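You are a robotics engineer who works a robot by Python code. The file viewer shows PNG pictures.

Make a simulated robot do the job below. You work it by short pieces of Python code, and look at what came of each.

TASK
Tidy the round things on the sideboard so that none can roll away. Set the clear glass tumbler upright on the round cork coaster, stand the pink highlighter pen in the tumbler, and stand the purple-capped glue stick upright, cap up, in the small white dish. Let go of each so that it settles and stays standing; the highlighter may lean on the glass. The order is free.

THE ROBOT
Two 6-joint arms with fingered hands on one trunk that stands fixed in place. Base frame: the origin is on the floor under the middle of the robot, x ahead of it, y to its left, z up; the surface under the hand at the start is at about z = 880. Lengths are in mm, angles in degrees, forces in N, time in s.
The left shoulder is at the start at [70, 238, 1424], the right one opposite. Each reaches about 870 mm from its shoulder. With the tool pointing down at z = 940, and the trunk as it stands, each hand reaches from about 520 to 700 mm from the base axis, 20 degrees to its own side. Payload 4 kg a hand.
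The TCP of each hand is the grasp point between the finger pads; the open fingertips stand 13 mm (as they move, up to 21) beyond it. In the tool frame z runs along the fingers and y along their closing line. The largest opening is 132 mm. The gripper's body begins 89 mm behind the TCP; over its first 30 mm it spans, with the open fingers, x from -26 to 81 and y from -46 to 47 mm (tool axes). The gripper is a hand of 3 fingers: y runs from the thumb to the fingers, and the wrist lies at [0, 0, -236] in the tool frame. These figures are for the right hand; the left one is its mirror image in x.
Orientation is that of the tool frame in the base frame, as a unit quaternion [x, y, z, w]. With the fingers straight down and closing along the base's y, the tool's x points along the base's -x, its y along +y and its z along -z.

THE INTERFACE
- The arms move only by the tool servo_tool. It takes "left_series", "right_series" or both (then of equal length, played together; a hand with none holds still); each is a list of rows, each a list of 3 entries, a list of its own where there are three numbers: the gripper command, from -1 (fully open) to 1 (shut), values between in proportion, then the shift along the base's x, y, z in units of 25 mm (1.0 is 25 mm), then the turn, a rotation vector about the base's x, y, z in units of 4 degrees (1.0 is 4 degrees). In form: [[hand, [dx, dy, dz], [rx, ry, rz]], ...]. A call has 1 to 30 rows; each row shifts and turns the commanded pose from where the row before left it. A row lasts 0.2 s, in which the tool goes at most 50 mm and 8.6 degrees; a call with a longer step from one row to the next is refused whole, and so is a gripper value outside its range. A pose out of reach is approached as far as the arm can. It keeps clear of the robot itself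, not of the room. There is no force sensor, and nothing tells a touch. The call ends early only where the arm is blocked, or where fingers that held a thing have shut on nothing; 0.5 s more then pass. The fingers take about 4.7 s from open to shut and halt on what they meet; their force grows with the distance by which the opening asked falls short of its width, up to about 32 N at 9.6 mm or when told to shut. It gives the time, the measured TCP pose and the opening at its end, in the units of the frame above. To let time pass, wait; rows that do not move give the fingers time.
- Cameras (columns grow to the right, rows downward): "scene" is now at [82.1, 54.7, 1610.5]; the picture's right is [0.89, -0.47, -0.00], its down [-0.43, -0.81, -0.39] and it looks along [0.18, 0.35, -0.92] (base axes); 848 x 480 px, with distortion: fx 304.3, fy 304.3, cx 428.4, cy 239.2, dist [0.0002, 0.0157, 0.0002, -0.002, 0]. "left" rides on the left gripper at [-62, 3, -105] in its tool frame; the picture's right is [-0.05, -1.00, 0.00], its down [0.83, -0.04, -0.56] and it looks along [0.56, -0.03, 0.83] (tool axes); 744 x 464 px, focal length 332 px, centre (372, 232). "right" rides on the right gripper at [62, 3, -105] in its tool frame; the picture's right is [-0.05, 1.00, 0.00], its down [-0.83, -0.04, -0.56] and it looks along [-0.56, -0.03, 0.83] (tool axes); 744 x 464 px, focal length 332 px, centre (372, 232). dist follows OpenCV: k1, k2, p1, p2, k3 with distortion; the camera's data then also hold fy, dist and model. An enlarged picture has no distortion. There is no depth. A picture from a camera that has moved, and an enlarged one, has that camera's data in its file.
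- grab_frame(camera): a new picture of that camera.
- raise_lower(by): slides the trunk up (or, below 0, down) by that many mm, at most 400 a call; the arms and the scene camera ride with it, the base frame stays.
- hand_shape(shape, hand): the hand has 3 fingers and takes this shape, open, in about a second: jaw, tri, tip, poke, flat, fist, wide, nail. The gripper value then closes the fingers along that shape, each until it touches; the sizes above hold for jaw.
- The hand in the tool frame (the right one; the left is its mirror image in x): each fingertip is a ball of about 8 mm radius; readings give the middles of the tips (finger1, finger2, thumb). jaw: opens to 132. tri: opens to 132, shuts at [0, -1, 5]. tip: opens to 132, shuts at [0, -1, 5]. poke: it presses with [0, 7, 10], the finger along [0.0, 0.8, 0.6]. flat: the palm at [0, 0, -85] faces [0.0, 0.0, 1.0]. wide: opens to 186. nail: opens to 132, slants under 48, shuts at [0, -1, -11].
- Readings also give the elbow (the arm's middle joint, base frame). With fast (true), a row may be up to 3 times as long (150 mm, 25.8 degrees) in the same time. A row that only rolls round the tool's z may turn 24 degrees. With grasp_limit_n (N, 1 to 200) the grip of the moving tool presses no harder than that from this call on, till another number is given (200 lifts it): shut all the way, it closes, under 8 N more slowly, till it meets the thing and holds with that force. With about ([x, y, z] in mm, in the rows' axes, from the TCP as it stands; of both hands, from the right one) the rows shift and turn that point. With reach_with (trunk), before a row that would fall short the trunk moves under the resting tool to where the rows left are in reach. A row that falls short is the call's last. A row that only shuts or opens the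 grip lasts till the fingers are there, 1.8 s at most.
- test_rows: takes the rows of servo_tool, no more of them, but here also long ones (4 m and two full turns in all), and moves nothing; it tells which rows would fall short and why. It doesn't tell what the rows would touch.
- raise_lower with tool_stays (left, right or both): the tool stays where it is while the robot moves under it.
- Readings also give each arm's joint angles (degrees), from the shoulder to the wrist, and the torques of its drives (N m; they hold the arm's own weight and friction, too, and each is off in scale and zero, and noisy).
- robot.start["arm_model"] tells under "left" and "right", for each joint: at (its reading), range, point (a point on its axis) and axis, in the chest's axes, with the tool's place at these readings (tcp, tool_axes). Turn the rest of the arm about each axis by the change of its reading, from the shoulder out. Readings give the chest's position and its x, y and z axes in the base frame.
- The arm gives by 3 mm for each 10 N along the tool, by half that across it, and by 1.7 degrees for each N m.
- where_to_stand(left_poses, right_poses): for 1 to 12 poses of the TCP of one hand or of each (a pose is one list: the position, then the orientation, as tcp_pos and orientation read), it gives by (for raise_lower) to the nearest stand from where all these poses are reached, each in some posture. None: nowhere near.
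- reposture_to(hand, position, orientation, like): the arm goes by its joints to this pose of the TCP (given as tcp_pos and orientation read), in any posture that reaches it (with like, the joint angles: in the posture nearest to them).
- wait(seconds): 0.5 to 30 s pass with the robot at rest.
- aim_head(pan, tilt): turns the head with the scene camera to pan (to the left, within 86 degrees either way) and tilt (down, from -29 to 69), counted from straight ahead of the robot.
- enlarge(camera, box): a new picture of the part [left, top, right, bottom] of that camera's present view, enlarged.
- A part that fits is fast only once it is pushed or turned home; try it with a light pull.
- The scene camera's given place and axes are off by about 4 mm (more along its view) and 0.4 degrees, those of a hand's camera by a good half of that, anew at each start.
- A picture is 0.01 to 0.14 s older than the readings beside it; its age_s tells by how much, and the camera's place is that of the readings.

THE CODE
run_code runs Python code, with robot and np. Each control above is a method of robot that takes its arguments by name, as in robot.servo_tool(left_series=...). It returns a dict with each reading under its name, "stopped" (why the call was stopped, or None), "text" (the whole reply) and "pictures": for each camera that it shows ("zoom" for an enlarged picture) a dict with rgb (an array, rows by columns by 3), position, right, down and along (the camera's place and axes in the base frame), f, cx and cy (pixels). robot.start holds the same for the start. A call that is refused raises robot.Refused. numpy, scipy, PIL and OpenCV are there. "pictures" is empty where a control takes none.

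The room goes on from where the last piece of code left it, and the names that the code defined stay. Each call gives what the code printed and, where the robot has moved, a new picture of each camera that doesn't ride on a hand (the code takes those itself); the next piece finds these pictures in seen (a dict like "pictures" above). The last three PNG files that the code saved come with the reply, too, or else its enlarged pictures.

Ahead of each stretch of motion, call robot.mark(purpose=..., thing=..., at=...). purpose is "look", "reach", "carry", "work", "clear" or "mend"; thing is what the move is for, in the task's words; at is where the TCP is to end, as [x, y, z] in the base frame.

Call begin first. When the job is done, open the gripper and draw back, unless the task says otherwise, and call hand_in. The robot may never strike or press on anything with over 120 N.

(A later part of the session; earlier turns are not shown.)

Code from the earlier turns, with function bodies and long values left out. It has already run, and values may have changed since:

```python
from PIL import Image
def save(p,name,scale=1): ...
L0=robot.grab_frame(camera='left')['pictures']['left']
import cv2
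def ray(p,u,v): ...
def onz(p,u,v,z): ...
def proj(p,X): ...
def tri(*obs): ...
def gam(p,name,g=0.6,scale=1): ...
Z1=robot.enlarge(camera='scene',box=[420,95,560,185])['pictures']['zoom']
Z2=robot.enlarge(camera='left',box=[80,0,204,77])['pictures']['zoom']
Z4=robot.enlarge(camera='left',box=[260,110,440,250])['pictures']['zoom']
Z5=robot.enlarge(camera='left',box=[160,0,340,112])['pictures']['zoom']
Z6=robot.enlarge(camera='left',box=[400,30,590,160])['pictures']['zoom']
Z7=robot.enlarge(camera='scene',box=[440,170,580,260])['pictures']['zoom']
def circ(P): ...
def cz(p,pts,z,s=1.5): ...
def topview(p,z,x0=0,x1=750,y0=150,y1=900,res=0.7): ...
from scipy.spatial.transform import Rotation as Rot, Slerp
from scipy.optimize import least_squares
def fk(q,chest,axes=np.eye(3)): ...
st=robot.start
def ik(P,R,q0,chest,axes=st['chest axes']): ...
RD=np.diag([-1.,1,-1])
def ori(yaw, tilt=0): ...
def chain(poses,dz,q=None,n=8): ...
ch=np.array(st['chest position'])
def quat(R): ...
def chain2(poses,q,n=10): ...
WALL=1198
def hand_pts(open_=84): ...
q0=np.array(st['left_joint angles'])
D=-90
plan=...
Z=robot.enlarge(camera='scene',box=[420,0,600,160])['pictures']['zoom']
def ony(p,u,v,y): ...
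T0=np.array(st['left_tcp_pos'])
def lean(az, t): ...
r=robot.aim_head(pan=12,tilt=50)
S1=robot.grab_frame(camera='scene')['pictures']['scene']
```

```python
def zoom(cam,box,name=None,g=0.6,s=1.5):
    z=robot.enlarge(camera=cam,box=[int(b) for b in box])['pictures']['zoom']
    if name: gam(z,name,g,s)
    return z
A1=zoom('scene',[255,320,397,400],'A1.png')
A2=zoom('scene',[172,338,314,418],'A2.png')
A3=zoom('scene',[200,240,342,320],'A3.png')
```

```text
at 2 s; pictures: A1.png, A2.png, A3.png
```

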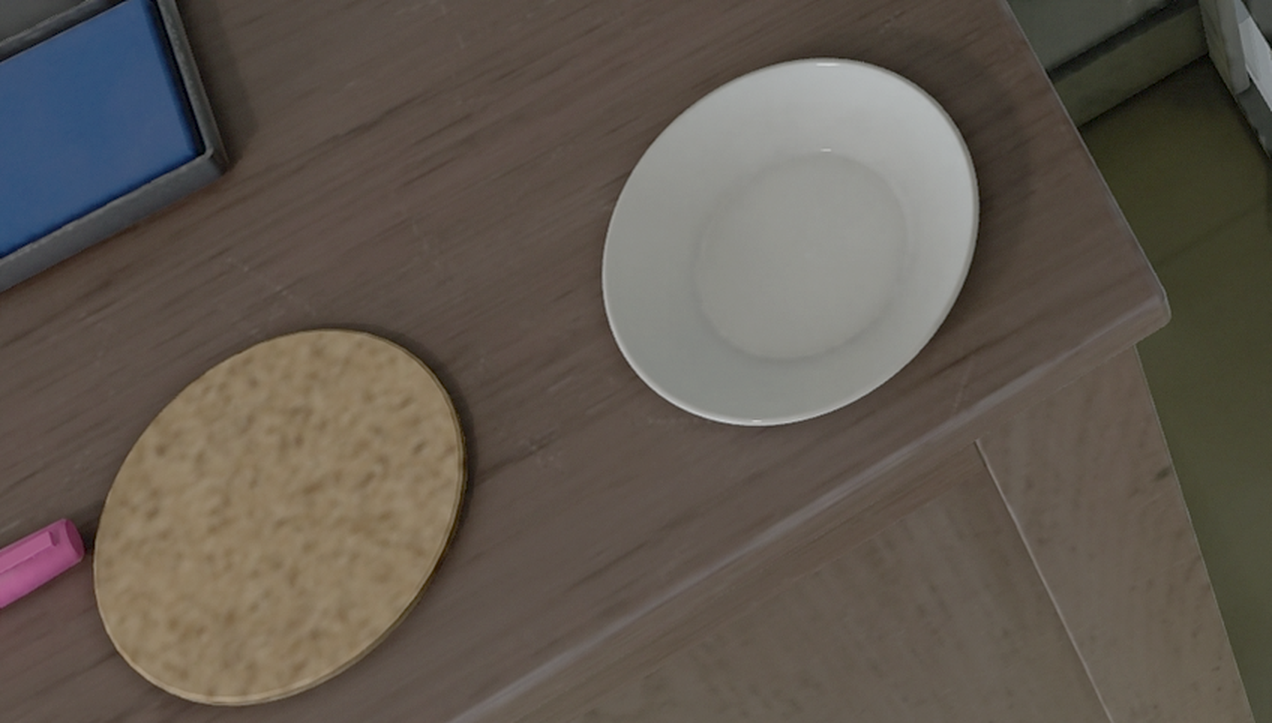

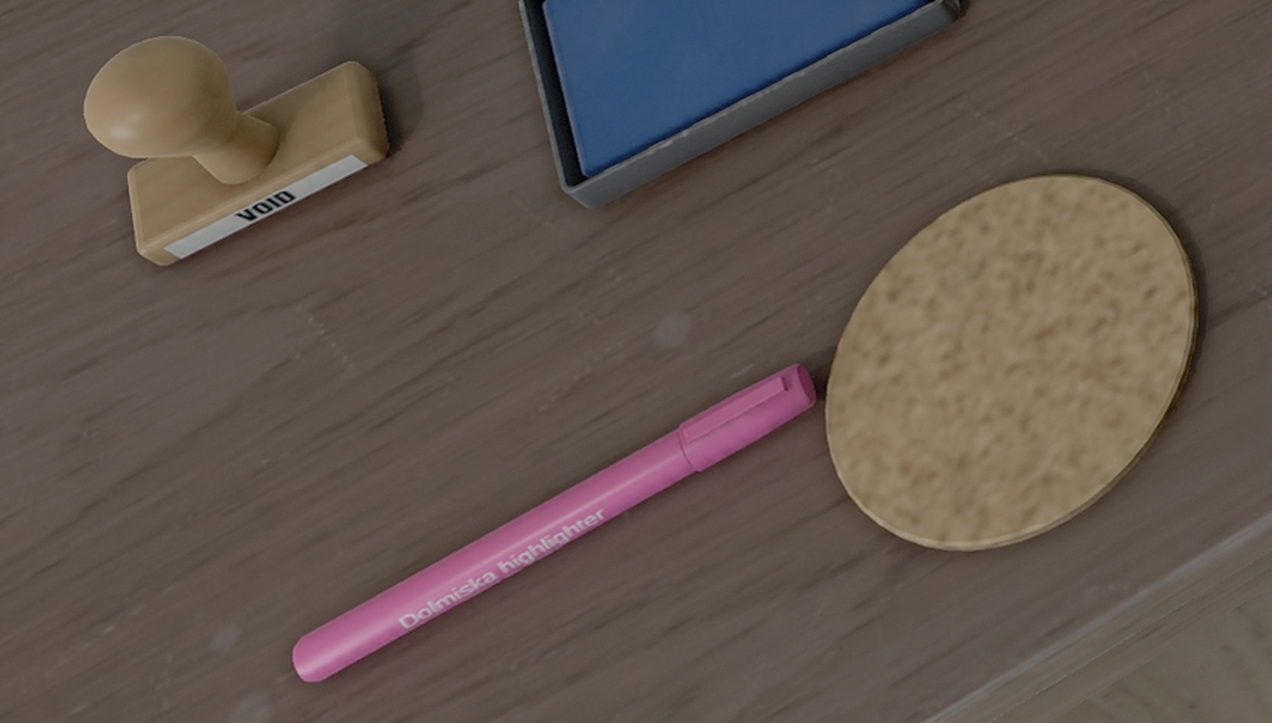

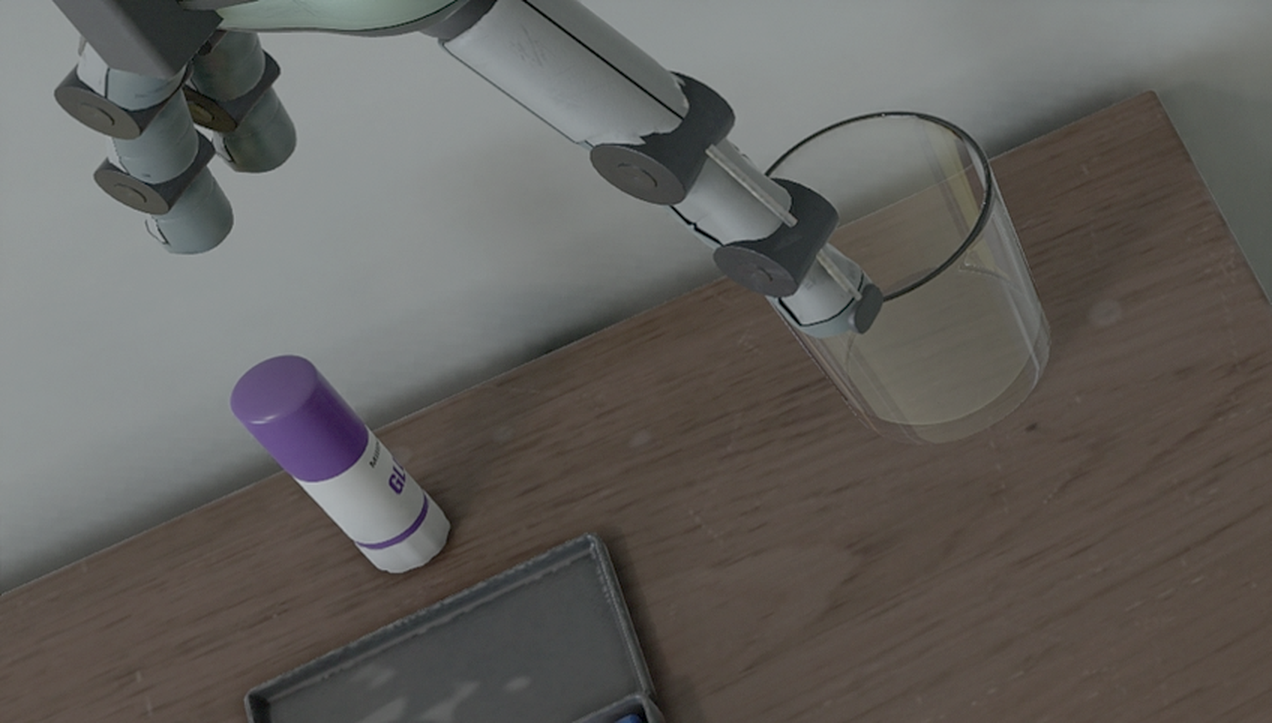

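```python
def fitcirc(obs,x0):
    # obs: list of (picture, points(at scale s), s); horizontal circle x,y,z,r
    def f(x):
        o=[]
        for p,pts,s in obs:
            for u,v in pts:
                P=onz(p,u/s,v/s,x[2]);o.append(np.linalg.norm(P[:2]-x[:2])-x[3])
        return o
    s=least_squares(f,x0);return s.x,np.std(s.fun)
coL=[(680,115),(500,290),(858,285),(680,456),(550,170),(805,405),(550,405)]
coS=[(335,330),(463,465),(230,698),(96,565),(180,394),(390,622),(430,374),(125,655)]
print('coaster',fitcirc([(Z4,coL,1.5),(A1,coS,1.5)],[285,412,795,50]))
drL=[(520,98),(730,310),(430,627),(222,410),(300,222),(650,525),(290,578),(680,170)]
drS=[(830,58),(979,205),(760,426),(602,275),(668,127),(912,361),(645,383),(940,103)]
print('dish rim',fitcirc([(Z6,drL,1.5),(A1,drS,1.5)],[385,291,812,56]))
dfL=[(480,219),(592,330),(430,506),(318,390),(375,265),(545,450)];dfS=[(825,153),(905,235),(785,359),(698,275),(735,195),(868,322)]
print('dish floor',fitcirc([(Z6,dfL,1.5),(A1,dfS,1.5)],[385,291,795,31]))
print('front corner',tri((Z6,921/1.5,312/1.5),(A1,1163/1.5,292/1.5)))
print('pen cap end',tri((Z4,492/1.5,358/1.5),(A2,807/1.5,385/1.5)))
print('pad corner',tri((Z4,141/1.5,246/1.5),(A2,568/1.5,189/1.5)))
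print('glue',tri((Z2,265/1.5,30/1.5),(A3,274/1.5,388/1.5)))
print('stamp',onz(A2,265/1.5,170/1.5,792),onz(A2,155/1.5,98/1.5,850))
print('skirting floor',onz(A1,1140/1.5,92/1.5,0)[:2].sum())
def show(r):
    print({k:r[k] for k in ('stopped','time','left_tcp_pos','left_orientation','left_grip_width','left_fingertips','left_joint angles','left_joint torques','chest position')})
H1=[410,560,1005]
robot.mark(purpose='reach',thing='purple-capped glue stick',at=[463,648,868])
r=robot.raise_lower(by=-60);show(r)
L1=robot.grab_frame(camera='left')['pictures']['left']
q1,e=ik(np.array(H1,float),ori(215),[6,63,0,88,-117,95,120],np.array(r['chest position']));print(q1,e)
r=robot.reposture_to(hand='left',position=H1,orientation=quat(ori(215)),like=q1.tolist());show(r)
L2=robot.grab_frame(camera='left')['pictures']['left'];gam(L2,'L2.png',0.7,2)
```

```text
coaster (array([283.8 , 417.91, 803.23,  49.61]), np.float64(4.173635665220026))
dish rim (array([383.57, 298.57, 823.65,  55.  ]), np.float64(4.0793133303550775))
dish floor (array([383.82, 299.2 , 807.73,  31.  ]), np.float64(3.5775713781202354))
front corner (array([399.38, 192.33, 797.28]), [5.606503111353688, 5.606503111353695])
pen cap end (array([263.48, 468.94, 803.97]), [5.732128702866736, 5.73212870286662])
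pad corner (array([295.69, 561.89, 812.33]), [5.691338037128118, 5.691338037128133])
glue (array([462.3 , 654.03, 887.08]), [4.124597890089432, 4.1245978900895945])
stamp [283.43 674.5  792.  ] [284.15 673.56 850.  ]
skirting floor 1176.0265836742576
{'stopped': None, 'time': 2.9, 'left_tcp_pos': [407.8, 424.0, 1067.3], 'left_orientation': [0.0, 1.0, -0.001, 0.001], 'left_grip_width': 131.9, 'left_fingertips': [[-12.1, 74.0, 4.3], [12.6, 73.6, 4.1], [0.0, -75.1, 3.6]], 'left_joint angles': [-26.3, 117.7, 0.0, 116.3, -77.4, 54.3, -61.2], 'left_joint torques': [7.08, 13.72, 0.06, -2.47, 0.07, -0.08, -0.02], 'chest position': [3.2, 2.9, 1362.9]}
[  -4.38   73.98    0.     93.22 -106.23   86.51  128.1 ] 0.00018249552747728708
{'stopped': None, 'time': 8.6, 'left_tcp_pos': [410.7, 559.7, 1005.9], 'left_orientation': [0.954, 0.301, -0.001, 0.001], 'left_grip_width': 131.9, 'left_fingertips': [[-12.1, 74.0, 4.3], [12.6, 73.6, 4.1], [0.0, -75.1, 3.6]], 'left_joint angles': [-5.1, 74.3, 0.0, 93.2, -106.0, 85.6, 128.1], 'left_joint torques': [5.36, 19.4, 0.12, 1.95, 0.11, -0.07, -0.02], 'chest position': [3.9, 1.8, 1364.2]}
at 9 s; pictures: scene, L2.png
```

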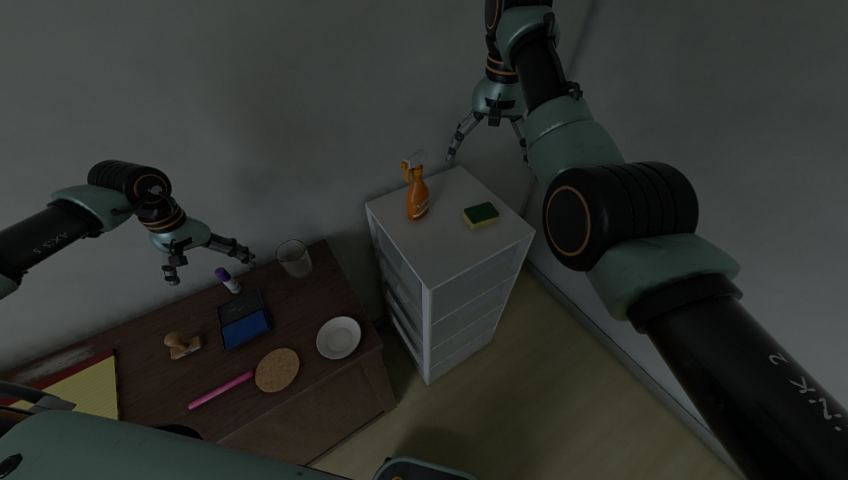

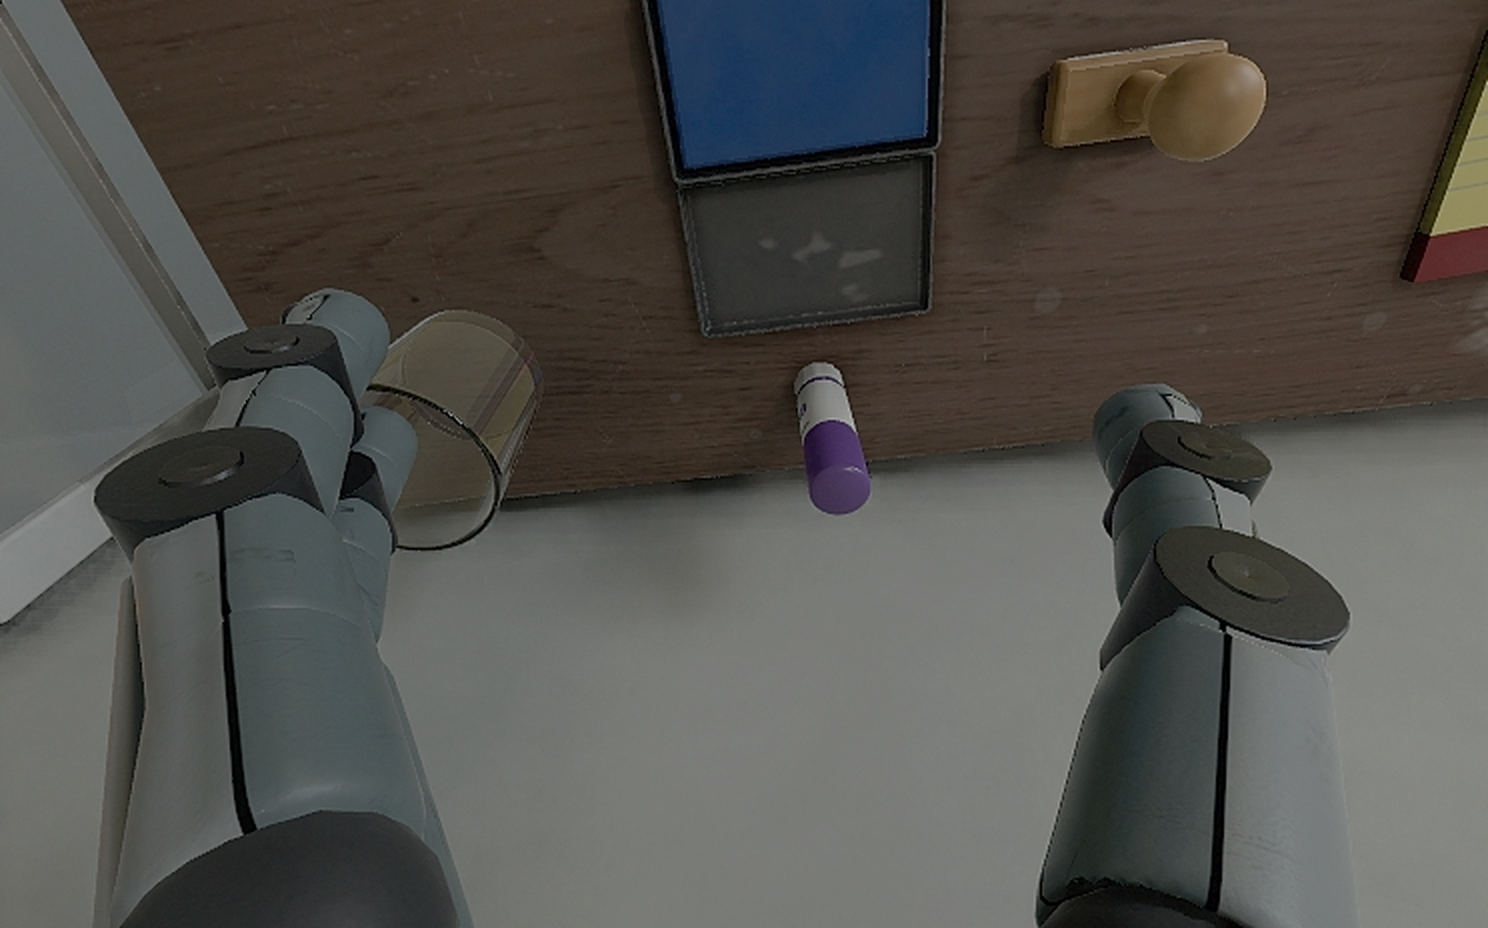

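```python
B1=zoom('left',[320,100,500,270],'B1.png')
B2=zoom('left',[160,135,340,285],'B2.png')
B3=zoom('left',[300,60,540,210],'B3.png')
S2=robot.grab_frame(camera='scene')['pictures']['scene']
def tiles(cam,x0,y0,x1,y1,w=248,h=155):
    return [zoom(cam,[x,y,x+w,y+h]) for x in range(x0,x1-w+1,w) for y in range(y0,y1-h+1,h)]
VL2=tiles('left',0,0,744,310)
VS2=tiles('scene',110,230,394,390,142,80)
print(len(VL2),len(VS2))
```

```text
6 4
at 9 s; pictures: B1.png, B2.png, B3.png
```

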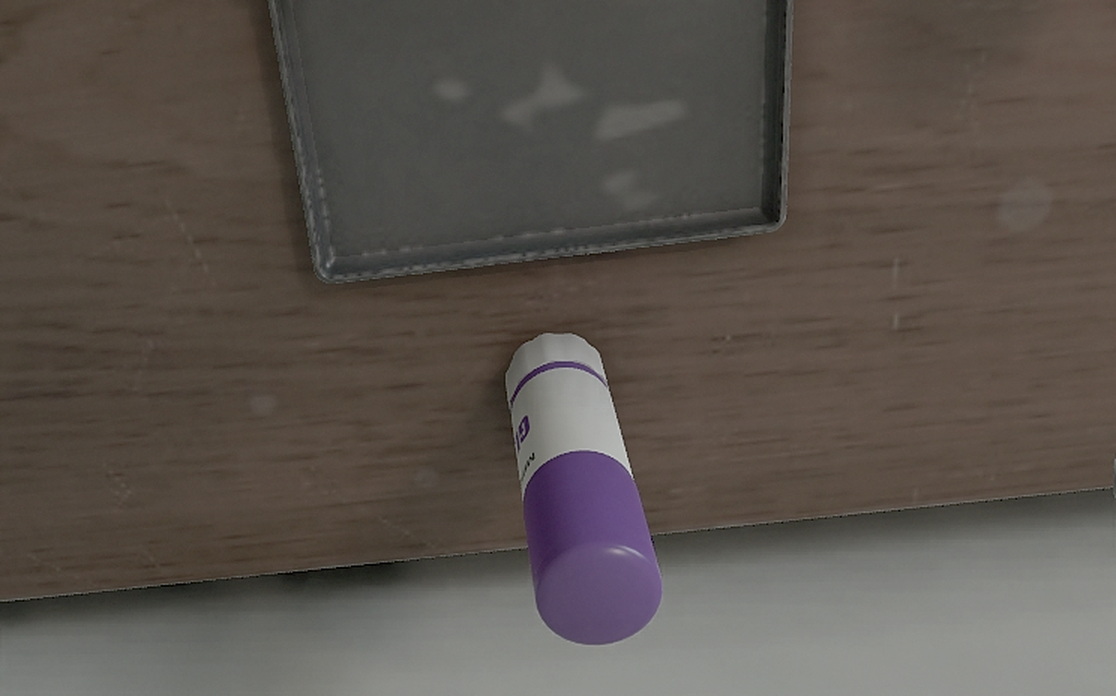

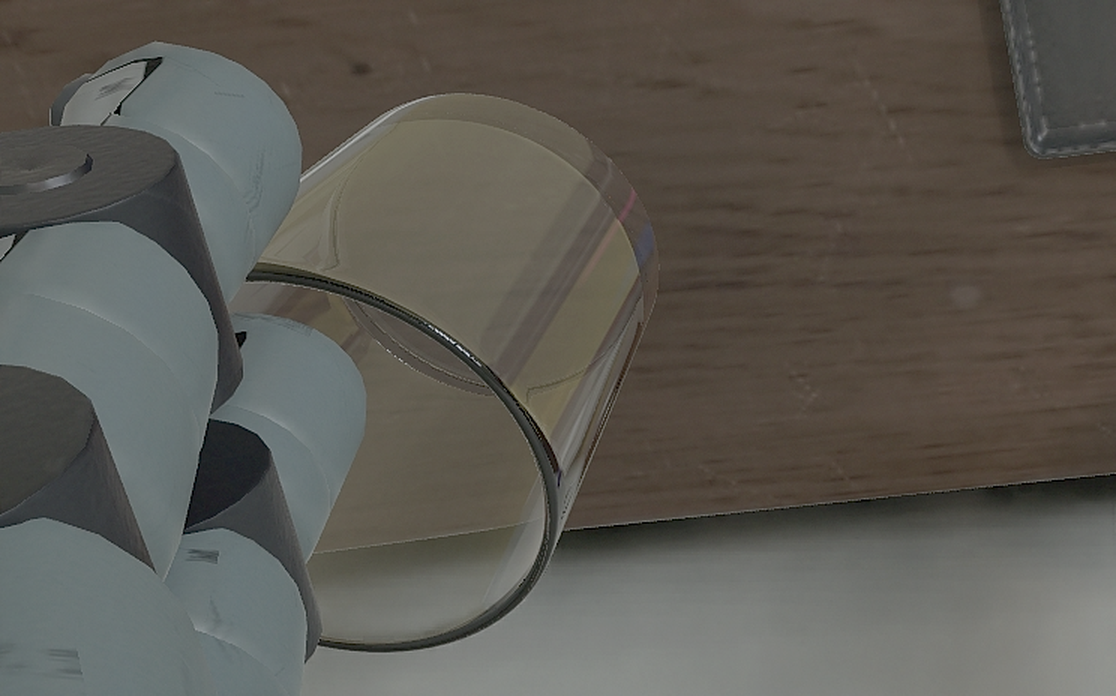

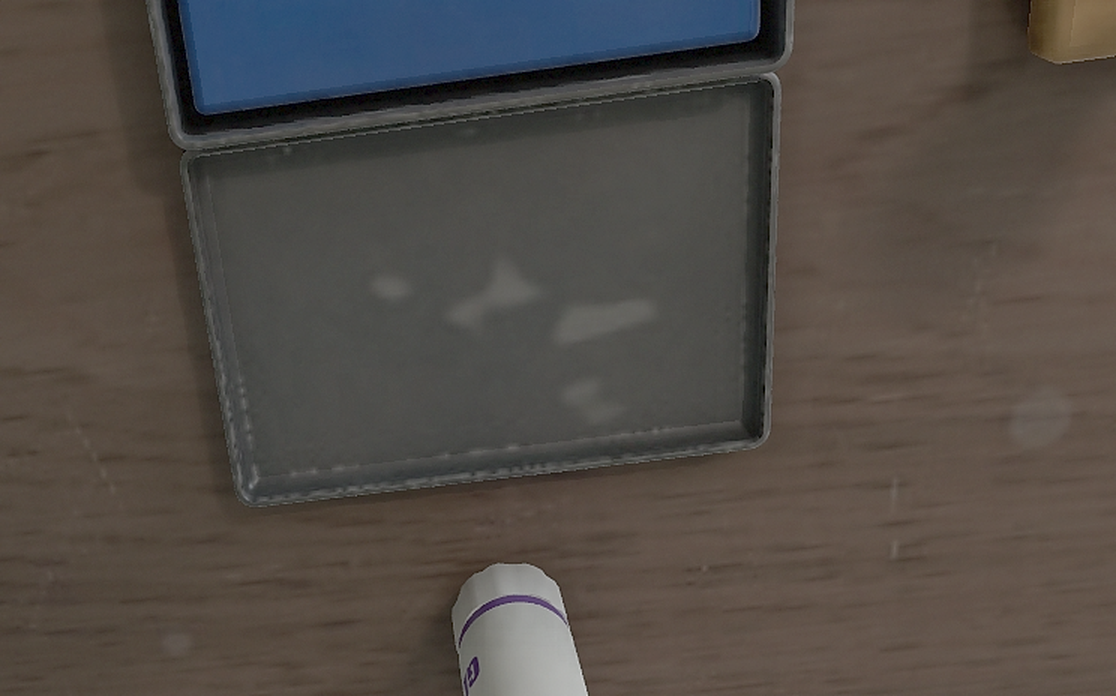

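```python
from scipy.ndimage import gaussian_filter
RES=0.4;GX=np.arange(60,720,RES);GY=np.arange(170,860,RES)
_X,_Y=np.meshgrid(GX,GY,indexing='ij');_G=np.c_[_X.ravel(),_Y.ravel(),np.full(_X.size,792.)]
def rect(pics):
    out=np.zeros(_X.shape,np.float32);m=np.zeros(_X.shape,bool)
    for p in pics:   # later ones overwrite
        a=np.asarray(p['rgb']).astype(np.float32);h,w=a.shape[:2]
        uv=proj(p,_G).reshape(_X.shape+(2,)).astype(np.float32)
        ok=(uv[...,0]>1)&(uv[...,0]<w-2)&(uv[...,1]>1)&(uv[...,1]<h-2)&(((_G-p['position'])@p['along']).reshape(_X.shape)>0)
        im=cv2.remap(a,uv[...,0]-0.5,uv[...,1]-0.5,cv2.INTER_LINEAR,borderMode=cv2.BORDER_REPLICATE)
        b=cv2.GaussianBlur(im,(0,0),2)
        wood=(b[...,0]>1.12*b[...,1])&(b[...,0]<2.0*b[...,1])&(b[...,1]>0.95*b[...,2])&(b[...,1]<1.55*b[...,2])&ok
        wood&=(_X+_Y>605)&(_X+_Y<1170)&(_X-_Y<200)
        g=np.log(im.sum(2)+5);W=wood.astype(np.float32)
        hp=cv2.GaussianBlur(g,(0,0),1.5)-cv2.GaussianBlur(g*W,(0,0),8)/(cv2.GaussianBlur(W,(0,0),8)+1e-4)
        wood=cv2.erode(wood.astype(np.uint8),np.ones((7,7)))>0
        out[ok]=np.where(wood,np.clip(hp,-.15,.15),0)[ok];m[ok]=wood[ok]
    return out,m
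VIEWS={}
def addview(name,cam,pics): VIEWS[name]=dict(cam=cam,p=pics[0],im=rect(pics))
addview('L0','left',[L0,Z6,Z5,Z4,Z2]);addview('L1','left',[L1]);addview('L2','left',VL2)
addview('S0','scene',[Z1,Z7]);addview('S1','scene',[A1,A2,A3]);addview('S2','scene',VS2)
MATCH={}
def match(a,b,hw=55,sr=45):
    (A,ma),(B,mb)=VIEWS[a]['im'],VIEWS[b]['im'];o=[]
    for i in range(hw+sr,A.shape[0]-hw-sr,80):
        for j in range(hw+sr,A.shape[1]-hw-sr,80):
            if ma[i-hw:i+hw,j-hw:j+hw].mean()<.8 or mb[i-hw:i+hw,j-hw:j+hw].mean()<.8: continue
            c=cv2.matchTemplate(B[i-hw-sr:i+hw+sr,j-hw-sr:j+hw+sr],A[i-hw:i+hw,j-hw:j+hw],cv2.TM_CCOEFF_NORMED)
            u,v=np.unravel_index(c.argmax(),c.shape)
            if c[u,v]<0.55 or min(u,v)<1 or max(u,v)>2*sr-1: continue
            du=.5*(c[u-1,v]-c[u+1,v])/(c[u-1,v]-2*c[u,v]+c[u+1,v]);dv=.5*(c[u,v-1]-c[u,v+1])/(c[u,v-1]-2*c[u,v]+c[u,v+1])
            o.append([GX[i],GY[j],GX[i]+(u+du-sr)*RES,GY[j]+(v+dv-sr)*RES,c[u,v]])
    return np.array(o)
def axes(p): return np.array([p['right'],p['down'],p['along']]).T
CAL={}
def bundle():
    names=list(VIEWS)
    for i,a in enumerate(names):
        for b in names[i+1:]:
            if (a,b) not in MATCH:
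                MATCH[a,b]=m=match(a,b)
                if len(m): print(a,b,len(m),np.median(m[:,2:4]-m[:,:2],0))
    def fix(n,x,XY):
        V=VIEWS[n];p=V['p'];M=axes(p);k=names.index(n)
        c=x[1:7] if V['cam']=='left' else x[7:13];c=c+x[13+6*k:19+6*k]
        d=np.c_[XY,np.full(len(XY),792.)]-p['position']
        d=Rot.from_rotvec(M@np.radians(c[3:])).apply(d);o=p['position']+M@c[:3]
        return (o+d*((x[0]-o[2])/d[:,2])[:,None])[:,:2]
    def f(x):
        o=[x[1:4]/1.8,x[4:7]/.2,x[7:10]/[3.5,3.5,6],x[10:13]/.35,(x[13:].reshape(-1,6)/[.4,.4,.4,.06,.06,.06]).ravel()]
        for (a,b),m in MATCH.items():
            if len(m):
                e=(fix(a,x,m[:,:2])-fix(b,x,m[:,2:4])).ravel()/0.7;o.append(e/np.sqrt(1+np.abs(e)))
        return np.concatenate(o)
    x0=np.zeros(13+6*len(names));x0[0]=792
    s=least_squares(f,x0);sd=np.sqrt(np.diag(np.linalg.inv(s.jac.T@s.jac)))
    print('z %.1f +- %.1f'%(s.x[0],sd[0]),'left',s.x[1:7],sd[1:7],'scene',s.x[7:13],'rms',s.fun[12+6*len(names):].std())
    CAL['left']=s.x[1:7];CAL['scene']=s.x[7:13];CAL['z']=s.x[0]
    for k,n in enumerate(names): CAL[n]=CAL[VIEWS[n]['cam']]+s.x[13+6*k:19+6*k]
def cor(p,key):
    c=CAL[key];M=axes(p);R=Rot.from_rotvec(M@np.radians(c[3:])).as_matrix();q=dict(p)
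    q['position']=p['position']+M@c[:3]
    for k in('right','down','along'): q[k]=R@p[k]
    return q
bundle()
def measure():
    print('coaster',fitcirc([(cor(Z4,'L0'),coL,1.5),(cor(A1,'S1'),coS,1.5)],[285,412,795,50]))
    print('dish rim',fitcirc([(cor(Z6,'L0'),drL,1.5),(cor(A1,'S1'),drS,1.5)],[385,291,812,56]))
    print('dish floor',fitcirc([(cor(Z6,'L0'),dfL,1.5),(cor(A1,'S1'),dfS,1.5)],[385,291,795,31]))
    print('pen cap end',tri((cor(Z4,'L0'),492/1.5,358/1.5),(cor(A2,'S1'),807/1.5,385/1.5)))
    print('glue top',tri((cor(Z2,'L0'),265/1.5,30/1.5),(cor(A3,'S1'),274/1.5,388/1.5),(cor(B1,'L2'),599/1.5,594/1.5)))
    print('glue cap lower edge',fitcirc([(cor(Z2,'L0'),[(600,0),(624,90),(610,150),(565,182)],1.5),(cor(B1,'L2'),[(525,490),(545,463),(585,451),(620,463)],1.5),(cor(A3,'S1'),[(305,482),(345,472),(368,440)],1.5)],[463,648,850,13]))
    print('glass rim',fitcirc([(cor(B2,'L2'),[(260,272),(400,312),(500,388),(552,500),(520,596),(450,638),(370,648)],1.5),(cor(A3,'S1'),[(770,173),(830,128),(895,114),(960,135),(989,190),(960,253),(890,297)],1.5)],[569,502,882,39]))
    print('glass base',cz(cor(B2,'L2'),[(400,108),(460,93),(560,120),(630,185),(659,260)],CAL['z']))
    print('glass floor',fitcirc([(cor(B2,'L2'),[(385,130),(440,119),(540,147),(610,205),(641,285),(610,360)],1.5),(cor(Z1,'S0'),[(695,589),(617,520),(776,520),(660,462),(640,570),(752,570)],1.5)],[569,502,800,32]))
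measure()
```

```text
L0 L1 56 [0.04 1.76]
L0 L2 23 [-0.4   4.42]
L0 S1 30 [-3.81 11.49]
L0 S2 44 [-2.36 12.45]
L1 L2 22 [-0.81  2.55]
L1 S1 28 [-3.88  9.8 ]
L1 S2 42 [-2.25 10.67]
L2 S0 21 [-2.69 -4.03]
L2 S1 25 [-4.81  7.49]
L2 S2 45 [-3.3  8.1]
S0 S1 22 [-2.6  11.42]
S0 S2 28 [-1.76 11.48]
S1 S2 60 [0.79 0.29]
z 799.4 +- 2.0 left [-1.32  1.07 -0.05  0.03 -0.14  0.03] [0.41 1.08 1.38 0.08 0.08 0.09] scene [ 2.36  0.62  5.59  0.45  0.   -0.41] rms 0.2459352549586966
coaster (array([288.4 , 415.87, 804.76,  49.59]), np.float64(0.2857769876531634))
dish rim (array([387.13, 298.17, 823.78,  54.69]), np.float64(0.5024372639899906))
dish floor (array([387.26, 298.51, 807.58,  30.52]), np.float64(0.3854131653453607))
pen cap end (array([267.65, 467.4 , 805.84]), [0.11784484964067479, 0.11784484964048293])
glue top (array([463.61, 648.59, 893.1 ]), [0.14703123060723947, 0.2820598511273529, 0.3773030597123704])
glue cap lower edge (array([463.02, 647.77, 858.58,  12.21]), np.float64(0.12463710552416958))
glass rim (array([567.59, 504.65, 891.17,  39.  ]), np.float64(0.3482368076467717))
glass base (array([568.51, 504.68]), np.float64(34.87237654163668), np.float64(0.18279742000928584))
glass floor (array([568.52, 504.73, 808.48,  32.53]), np.float64(0.8162053325054054))
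at 9 s; pictures: none, as the robot has not moved
```

```python
cur=r
def pose(r=None):
    r=r or cur;return np.array(r['left_tcp_pos'],float),Rot.from_quat(r['left_orientation']).as_matrix()
def gv(w): return float(np.clip(1-2*w/132,-1,1))
def path(wps,n,start=None,smooth=0.12,ease=True):
    # wps: [(pos,R)], corners rounded, eased timing; returns n poses
    p0,R0=start or pose();P=np.array([p0]+[np.array(w[0],float) for w in wps]);RR=Rot.from_matrix([R0]+[w[1] for w in wps])
    d=[max(np.linalg.norm(P[i+1]-P[i]),3*np.degrees((RR[i+1]*RR[i].inv()).magnitude()),1e-3) for i in range(len(wps))]
    s=np.r_[0,np.cumsum(d)]/np.sum(d);s[-1]=1;t=np.linspace(0,1,401)
    Q=np.array([np.interp(t,s,P[:,k]) for k in range(3)]).T
    k=int(smooth*200)
    if k and len(wps)>1:
        E=np.r_[2*Q[0]-Q[k:0:-1],Q,2*Q[-1]-Q[-2:-k-2:-1]];Q=np.array([np.convolve(E[:,j],np.ones(2*k+1)/(2*k+1),'valid') for j in range(3)]).T
    v=np.minimum(1,np.minimum(np.arange(n)+1,n-np.arange(n))/(min(3.,n/2) if ease else 1));u=np.clip(np.cumsum(v)/v.sum(),0,1)
    sl=Slerp(s,RR)
    return [(np.array([np.interp(x,t,Q[:,j]) for j in range(3)]),sl(x).as_matrix()) for x in u]
def rows(ps,g,start=None):
    p,R=start or pose();o=[]
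    for i,(p1,R1) in enumerate(ps):
        o.append([g[i] if isinstance(g,list) else g,((p1-p)/25).tolist(),(Rot.from_matrix(R1@R.T).as_rotvec(degrees=True)/4).tolist()]);p,R=p1,R1
    return o
def go(rs,**k):
    global cur
    t=robot.test_rows(left_series=rs)['text']
    if 'would fall short' in t: print('NOT MOVED',t);raise RuntimeError('short')
    cur=robot.servo_tool(left_series=rs,**k);show(cur)
    if cur['stopped']: print(cur['text']);raise RuntimeError('stopped')
RG=lean(220,3)@ori(220)
RDI=lean(130,3)@ori(130)
print(robot.test_rows(left_series=rows([(np.array([461,646,925.]),RG),(np.array([463,648,865.]),RG),(np.array([455,635,910.]),RG),(np.array([387,300,910.]),RDI),(np.array([387,298.5,872.]),RDI),(np.array([387,305,925.]),RDI),(np.array([568,505,925.]),ori(180)),(np.array([568,505,868.]),ori(180)),(np.array([560,500,900.]),ori(180)),(np.array([288,416,890.]),ori(135)),(np.array([288,416,872.]),ori(135))],0))['text'])
robot.mark(purpose='reach',thing='purple-capped glue stick',at=[463,648,865])
go(rows(path([([452,635,960],RG),([459.5,646.5,922],RG)],13),gv(50)))
L3=robot.grab_frame(camera='left')['pictures']['left'];gam(L3,'L3.png',0.7,2)
C1=zoom('scene',[130,180,330,320],'C1.png')
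```

```text
every row is in reach
left fingertips at the last pose, as now bent (base frame): [[227.0, 372.0, 866.0], [243.0, 355.0, 866.0], [340.0, 469.0, 867.0]]
{'stopped': None, 'time': 11.4, 'left_tcp_pos': [459.2, 647.8, 921.8], 'left_orientation': [0.94, 0.34, 0.024, -0.011], 'left_grip_width': 49.7, 'left_fingertips': [[-12.4, 32.9, 5.3], [12.3, 33.0, 4.7], [-0.2, -34.6, 4.6]], 'left_joint angles': [20.7, 51.0, 0.0, 57.7, -134.4, 86.0, 105.4], 'left_joint torques': [7.56, 18.03, 0.04, 6.2, -0.04, -0.09, 0.05], 'chest position': [4.3, 3.5, 1364.7]}
at 11 s; pictures: scene, L3.png, C1.png
```

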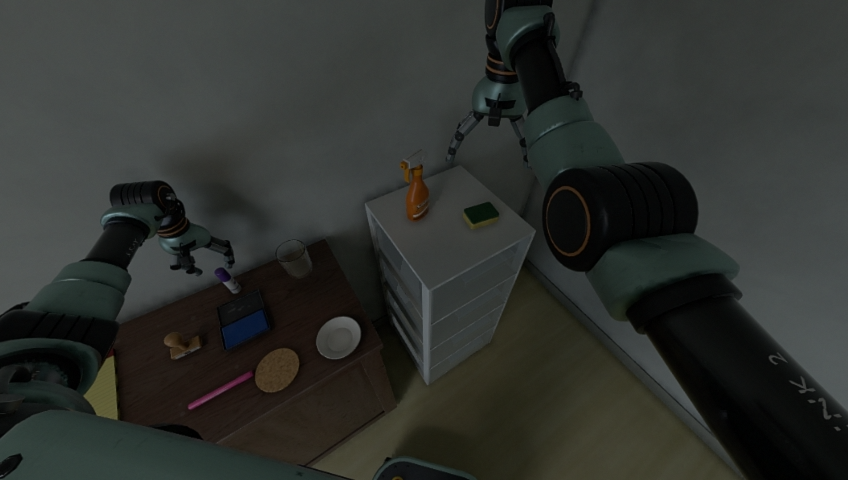

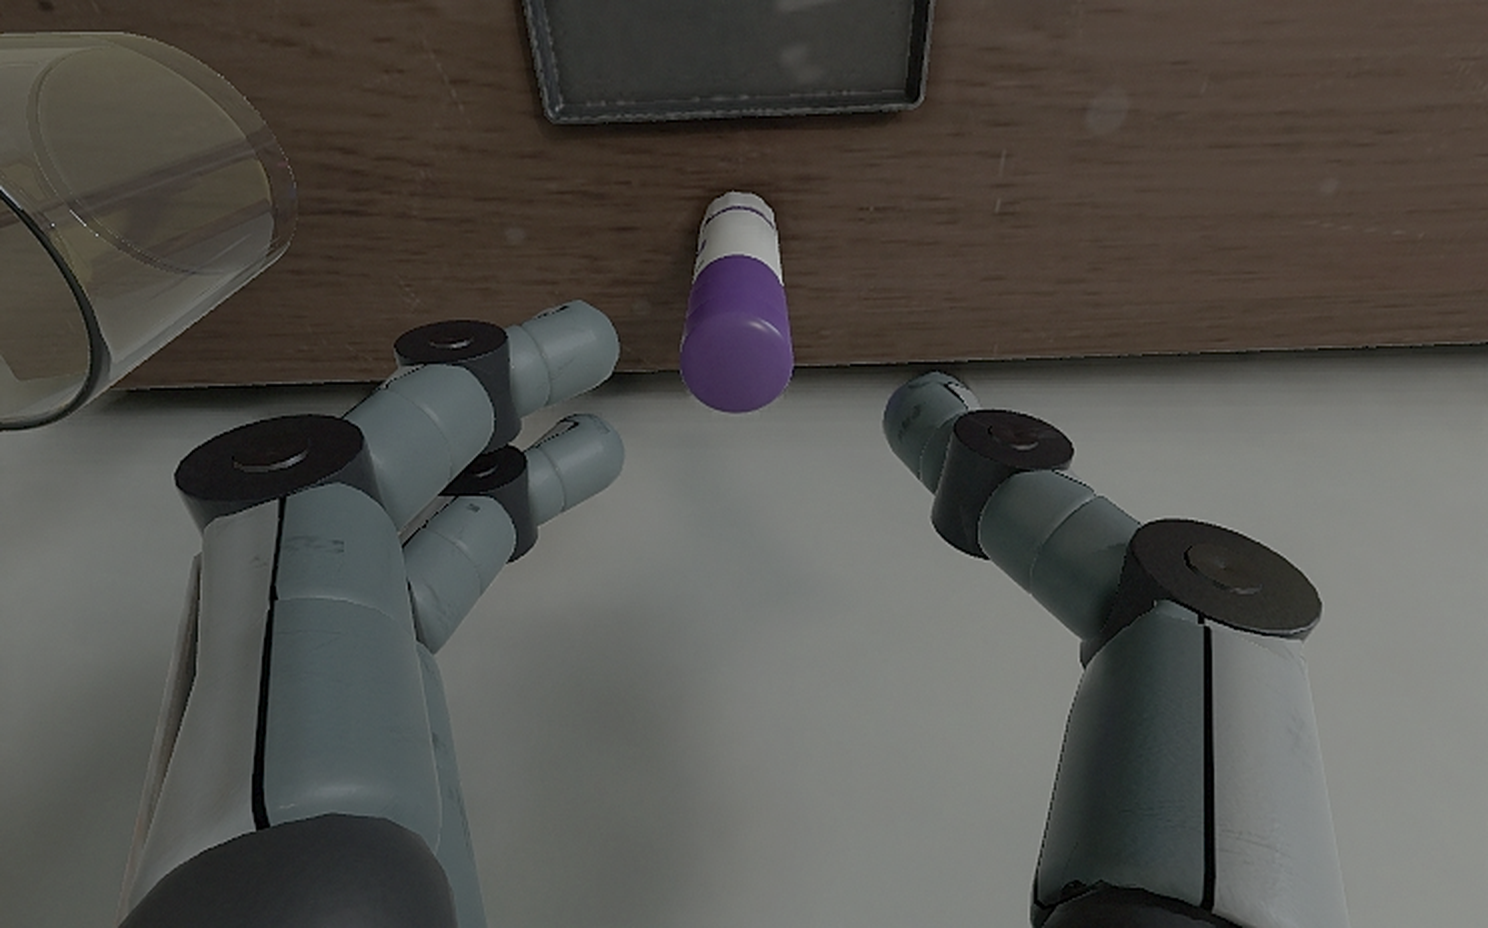

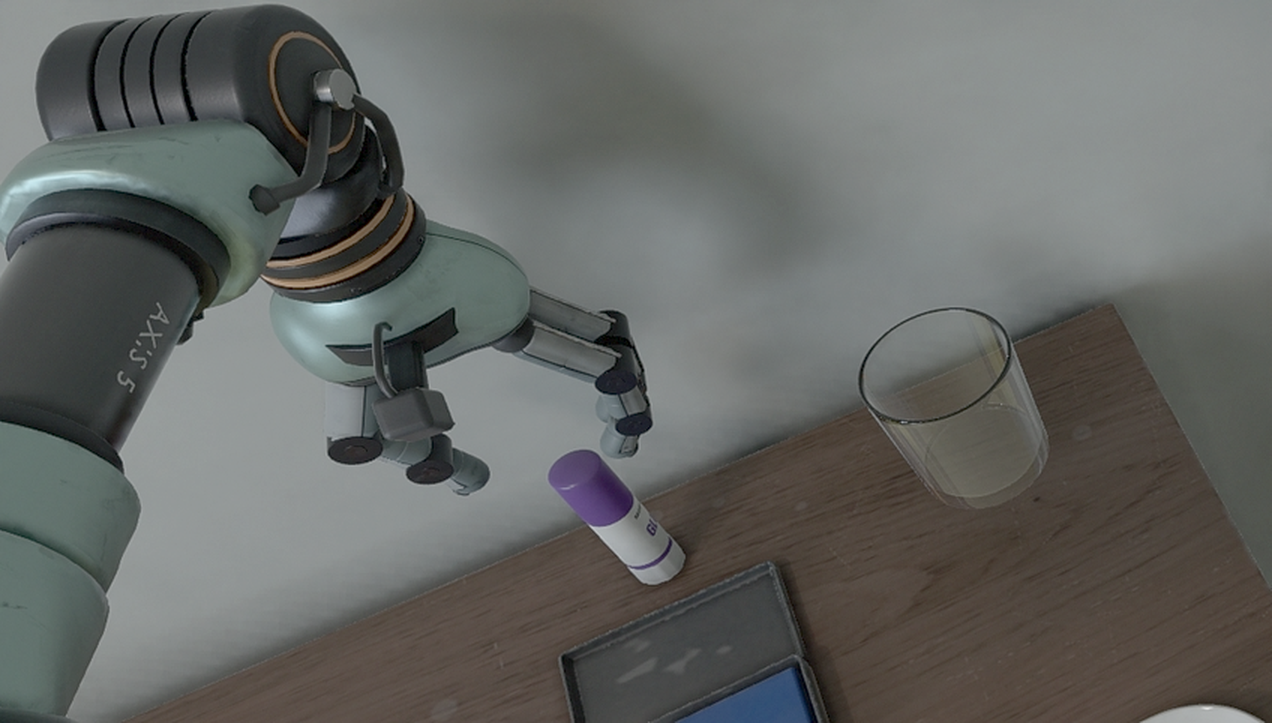

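```python
addview('L3','left',tiles('left',0,0,744,310));bundle();measure()
C2=zoom('left',[290,85,450,215],'C2.png')
print(tri((cor(Z2,'L0'),265/1.5,30/1.5),(cor(A3,'S1'),274/1.5,388/1.5),(cor(B1,'L2'),599/1.5,594/1.5),(cor(L3,'L3'),737/2,363/2)))
def overlay(p,key,name,circles=(),pts=(),s=1.5,g=0.6):
    a=cv2.resize((255*(np.asarray(p['rgb'])/255.)**g).astype(np.uint8),None,fx=s,fy=s,interpolation=cv2.INTER_CUBIC);q=cor(p,key)
    for x,y,z,r_ in circles:
        t=np.linspace(0,6.283,40)
        for u,v in proj(q,np.c_[x+r_*np.cos(t),y+r_*np.sin(t),np.full(40,z)])*s: cv2.circle(a,(int(round(u)),int(round(v))),1,(0,255,0),-1)
    for P in pts:
        u,v=proj(q,P)[0]*s;cv2.drawMarker(a,(int(round(u)),int(round(v))),(255,255,0),0,12)
    Image.fromarray(a).save(name)
def tips():
    p,R=pose();return [p+R@np.array(t) for t in cur['left_fingertips']]
overlay(C2,'L3','C2.png',[(463.3,648.2,z,12.2) for z in (799,858.6,892)])
overlay(L3,'L3','L3.png',[(568,504.7,799,34.9),(568,504.7,891,39)],tips(),s=2)
```

```text
L0 L3 10 [-0.73  2.12]
L1 L3 10 [-0.89  0.21]
L2 L3 13 [-0.08 -2.58]
S0 L3 5 [1.99 3.29]
S1 L3 5 [ 4.2 -9. ]
S2 L3 14 [  0.78 -10.28]
z 797.8 +- 1.9 left [-1.2   1.11  0.13  0.07 -0.13  0.07] [0.37 1.07 1.35 0.08 0.07 0.08] scene [ 3.32  1.39  4.84  0.45 -0.01 -0.38] rms 0.24206610210249765
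coaster (array([288.2 , 415.6 , 803.31,  49.71]), np.float64(0.28553086992393234))
dish rim (array([387.05, 297.54, 822.46,  54.82]), np.float64(0.4924303006731643))
dish floor (array([387.2 , 297.89, 806.22,  30.59]), np.float64(0.38161784892491385))
pen cap end (array([267.44, 467.28, 804.37]), [0.13781576624372044, 0.1378157662436716])
glue top (array([463.94, 648.8 , 891.89]), [0.22727792564814553, 0.2525033185399172, 0.3541927675087357])
glue cap lower edge (array([463.39, 648.07, 857.14,  12.25]), np.float64(0.10824775199087584))
glass rim (array([568.18, 504.51, 889.75,  39.08]), np.float64(0.34952858590765407))
glass base (array([569.03, 504.5 ]), np.float64(34.96371754596038), np.float64(0.18226110705076182))
glass floor (array([569.03, 504.55, 806.95,  32.59]), np.float64(0.8168288941650399))
(array([463.6 , 648.28, 892.31]), [0.5561786541597272, 0.3840652021474218, 0.18271234607404607, 0.7638346172316359])
at 11 s; pictures: C2.png, L3.png
```

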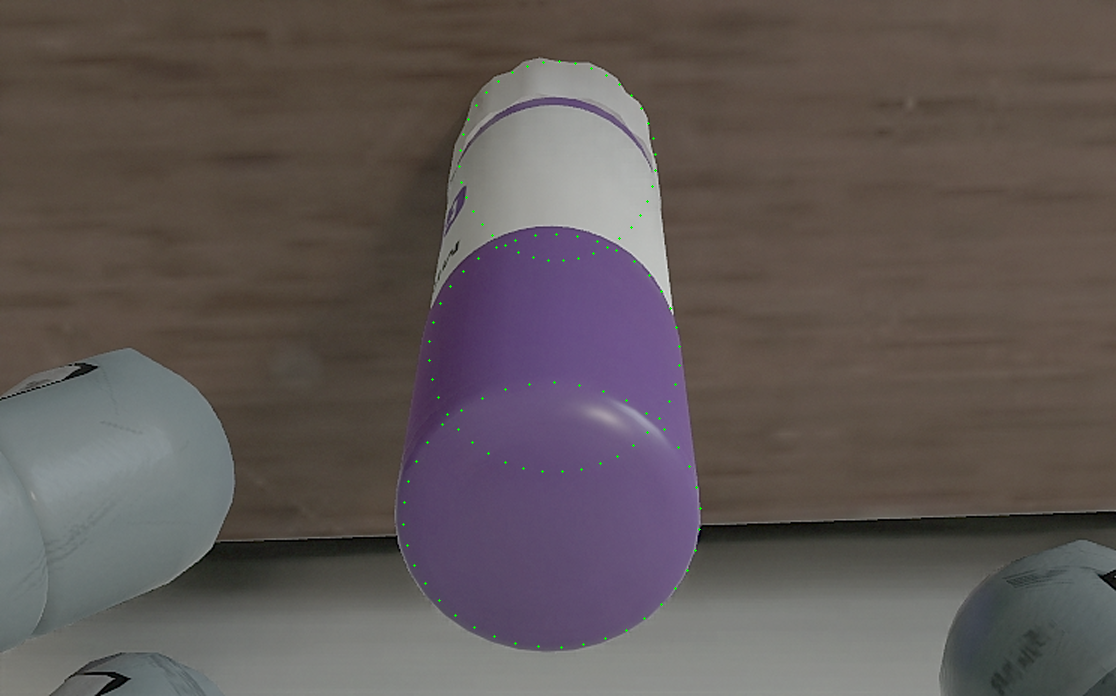

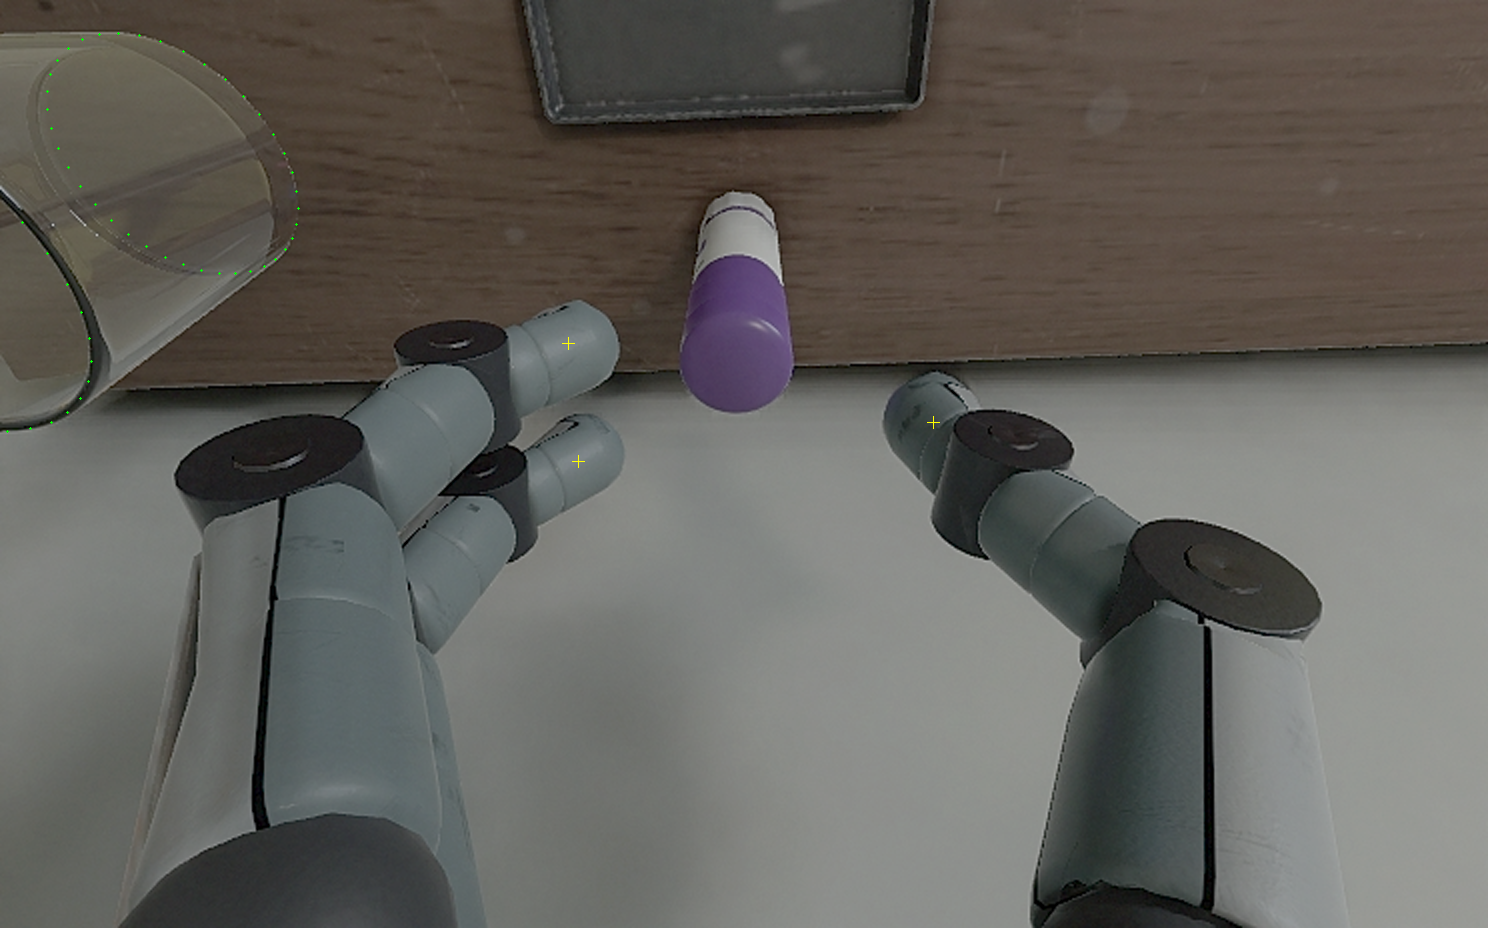

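```python
PG=np.array([463.2,647.6,867])-RG@np.array([0,1.2,5]);print(PG)
robot.mark(purpose='reach',thing='purple-capped glue stick',at=PG.tolist())
go(rows(path([(PG,RG)],6),[gv(50)]*3+[gv(40)]*3))
go([[1,[0,0,0],[0,0,0]]],grasp_limit_n=7)
L4=robot.grab_frame(camera='left')['pictures']['left']
overlay(L4,'left','L4.png',[(463.2,647.6,z,12.2) for z in (798,857.5,891)],tips(),s=2)
G_pick=pose()
```

```text
[462.23 648.35 871.99]
{'stopped': None, 'time': 13.1, 'left_tcp_pos': [463.3, 645.5, 872.1], 'left_orientation': [0.938, 0.345, 0.026, -0.008], 'left_grip_width': 39.3, 'left_fingertips': [[-12.0, 26.9, 4.2], [12.1, 27.0, 4.4], [0.4, -29.3, 4.1]], 'left_joint angles': [23.9, 46.0, 0.0, 47.9, -139.0, 79.6, 101.4], 'left_joint torques': [8.29, 17.28, 0.05, 6.6, 0.09, 0.03, -0.05], 'chest position': [4.4, 3.3, 1364.7]}
{'stopped': None, 'time': 14.7, 'left_tcp_pos': [463.3, 645.5, 872.3], 'left_orientation': [0.939, 0.344, 0.026, -0.007], 'left_grip_width': 17.3, 'left_fingertips': [[-12.6, 16.9, 5.4], [11.7, 17.6, 5.2], [0.3, -15.8, 4.1]], 'left_joint angles': [23.9, 46.0, 0.0, 47.9, -139.0, 79.6, 101.2], 'left_joint torques': [8.25, 16.61, -0.09, 6.63, 0.06, 0.03, 0.02], 'chest position': [4.3, 3.5, 1364.7]}
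at 15 s; pictures: scene, L4.png
```

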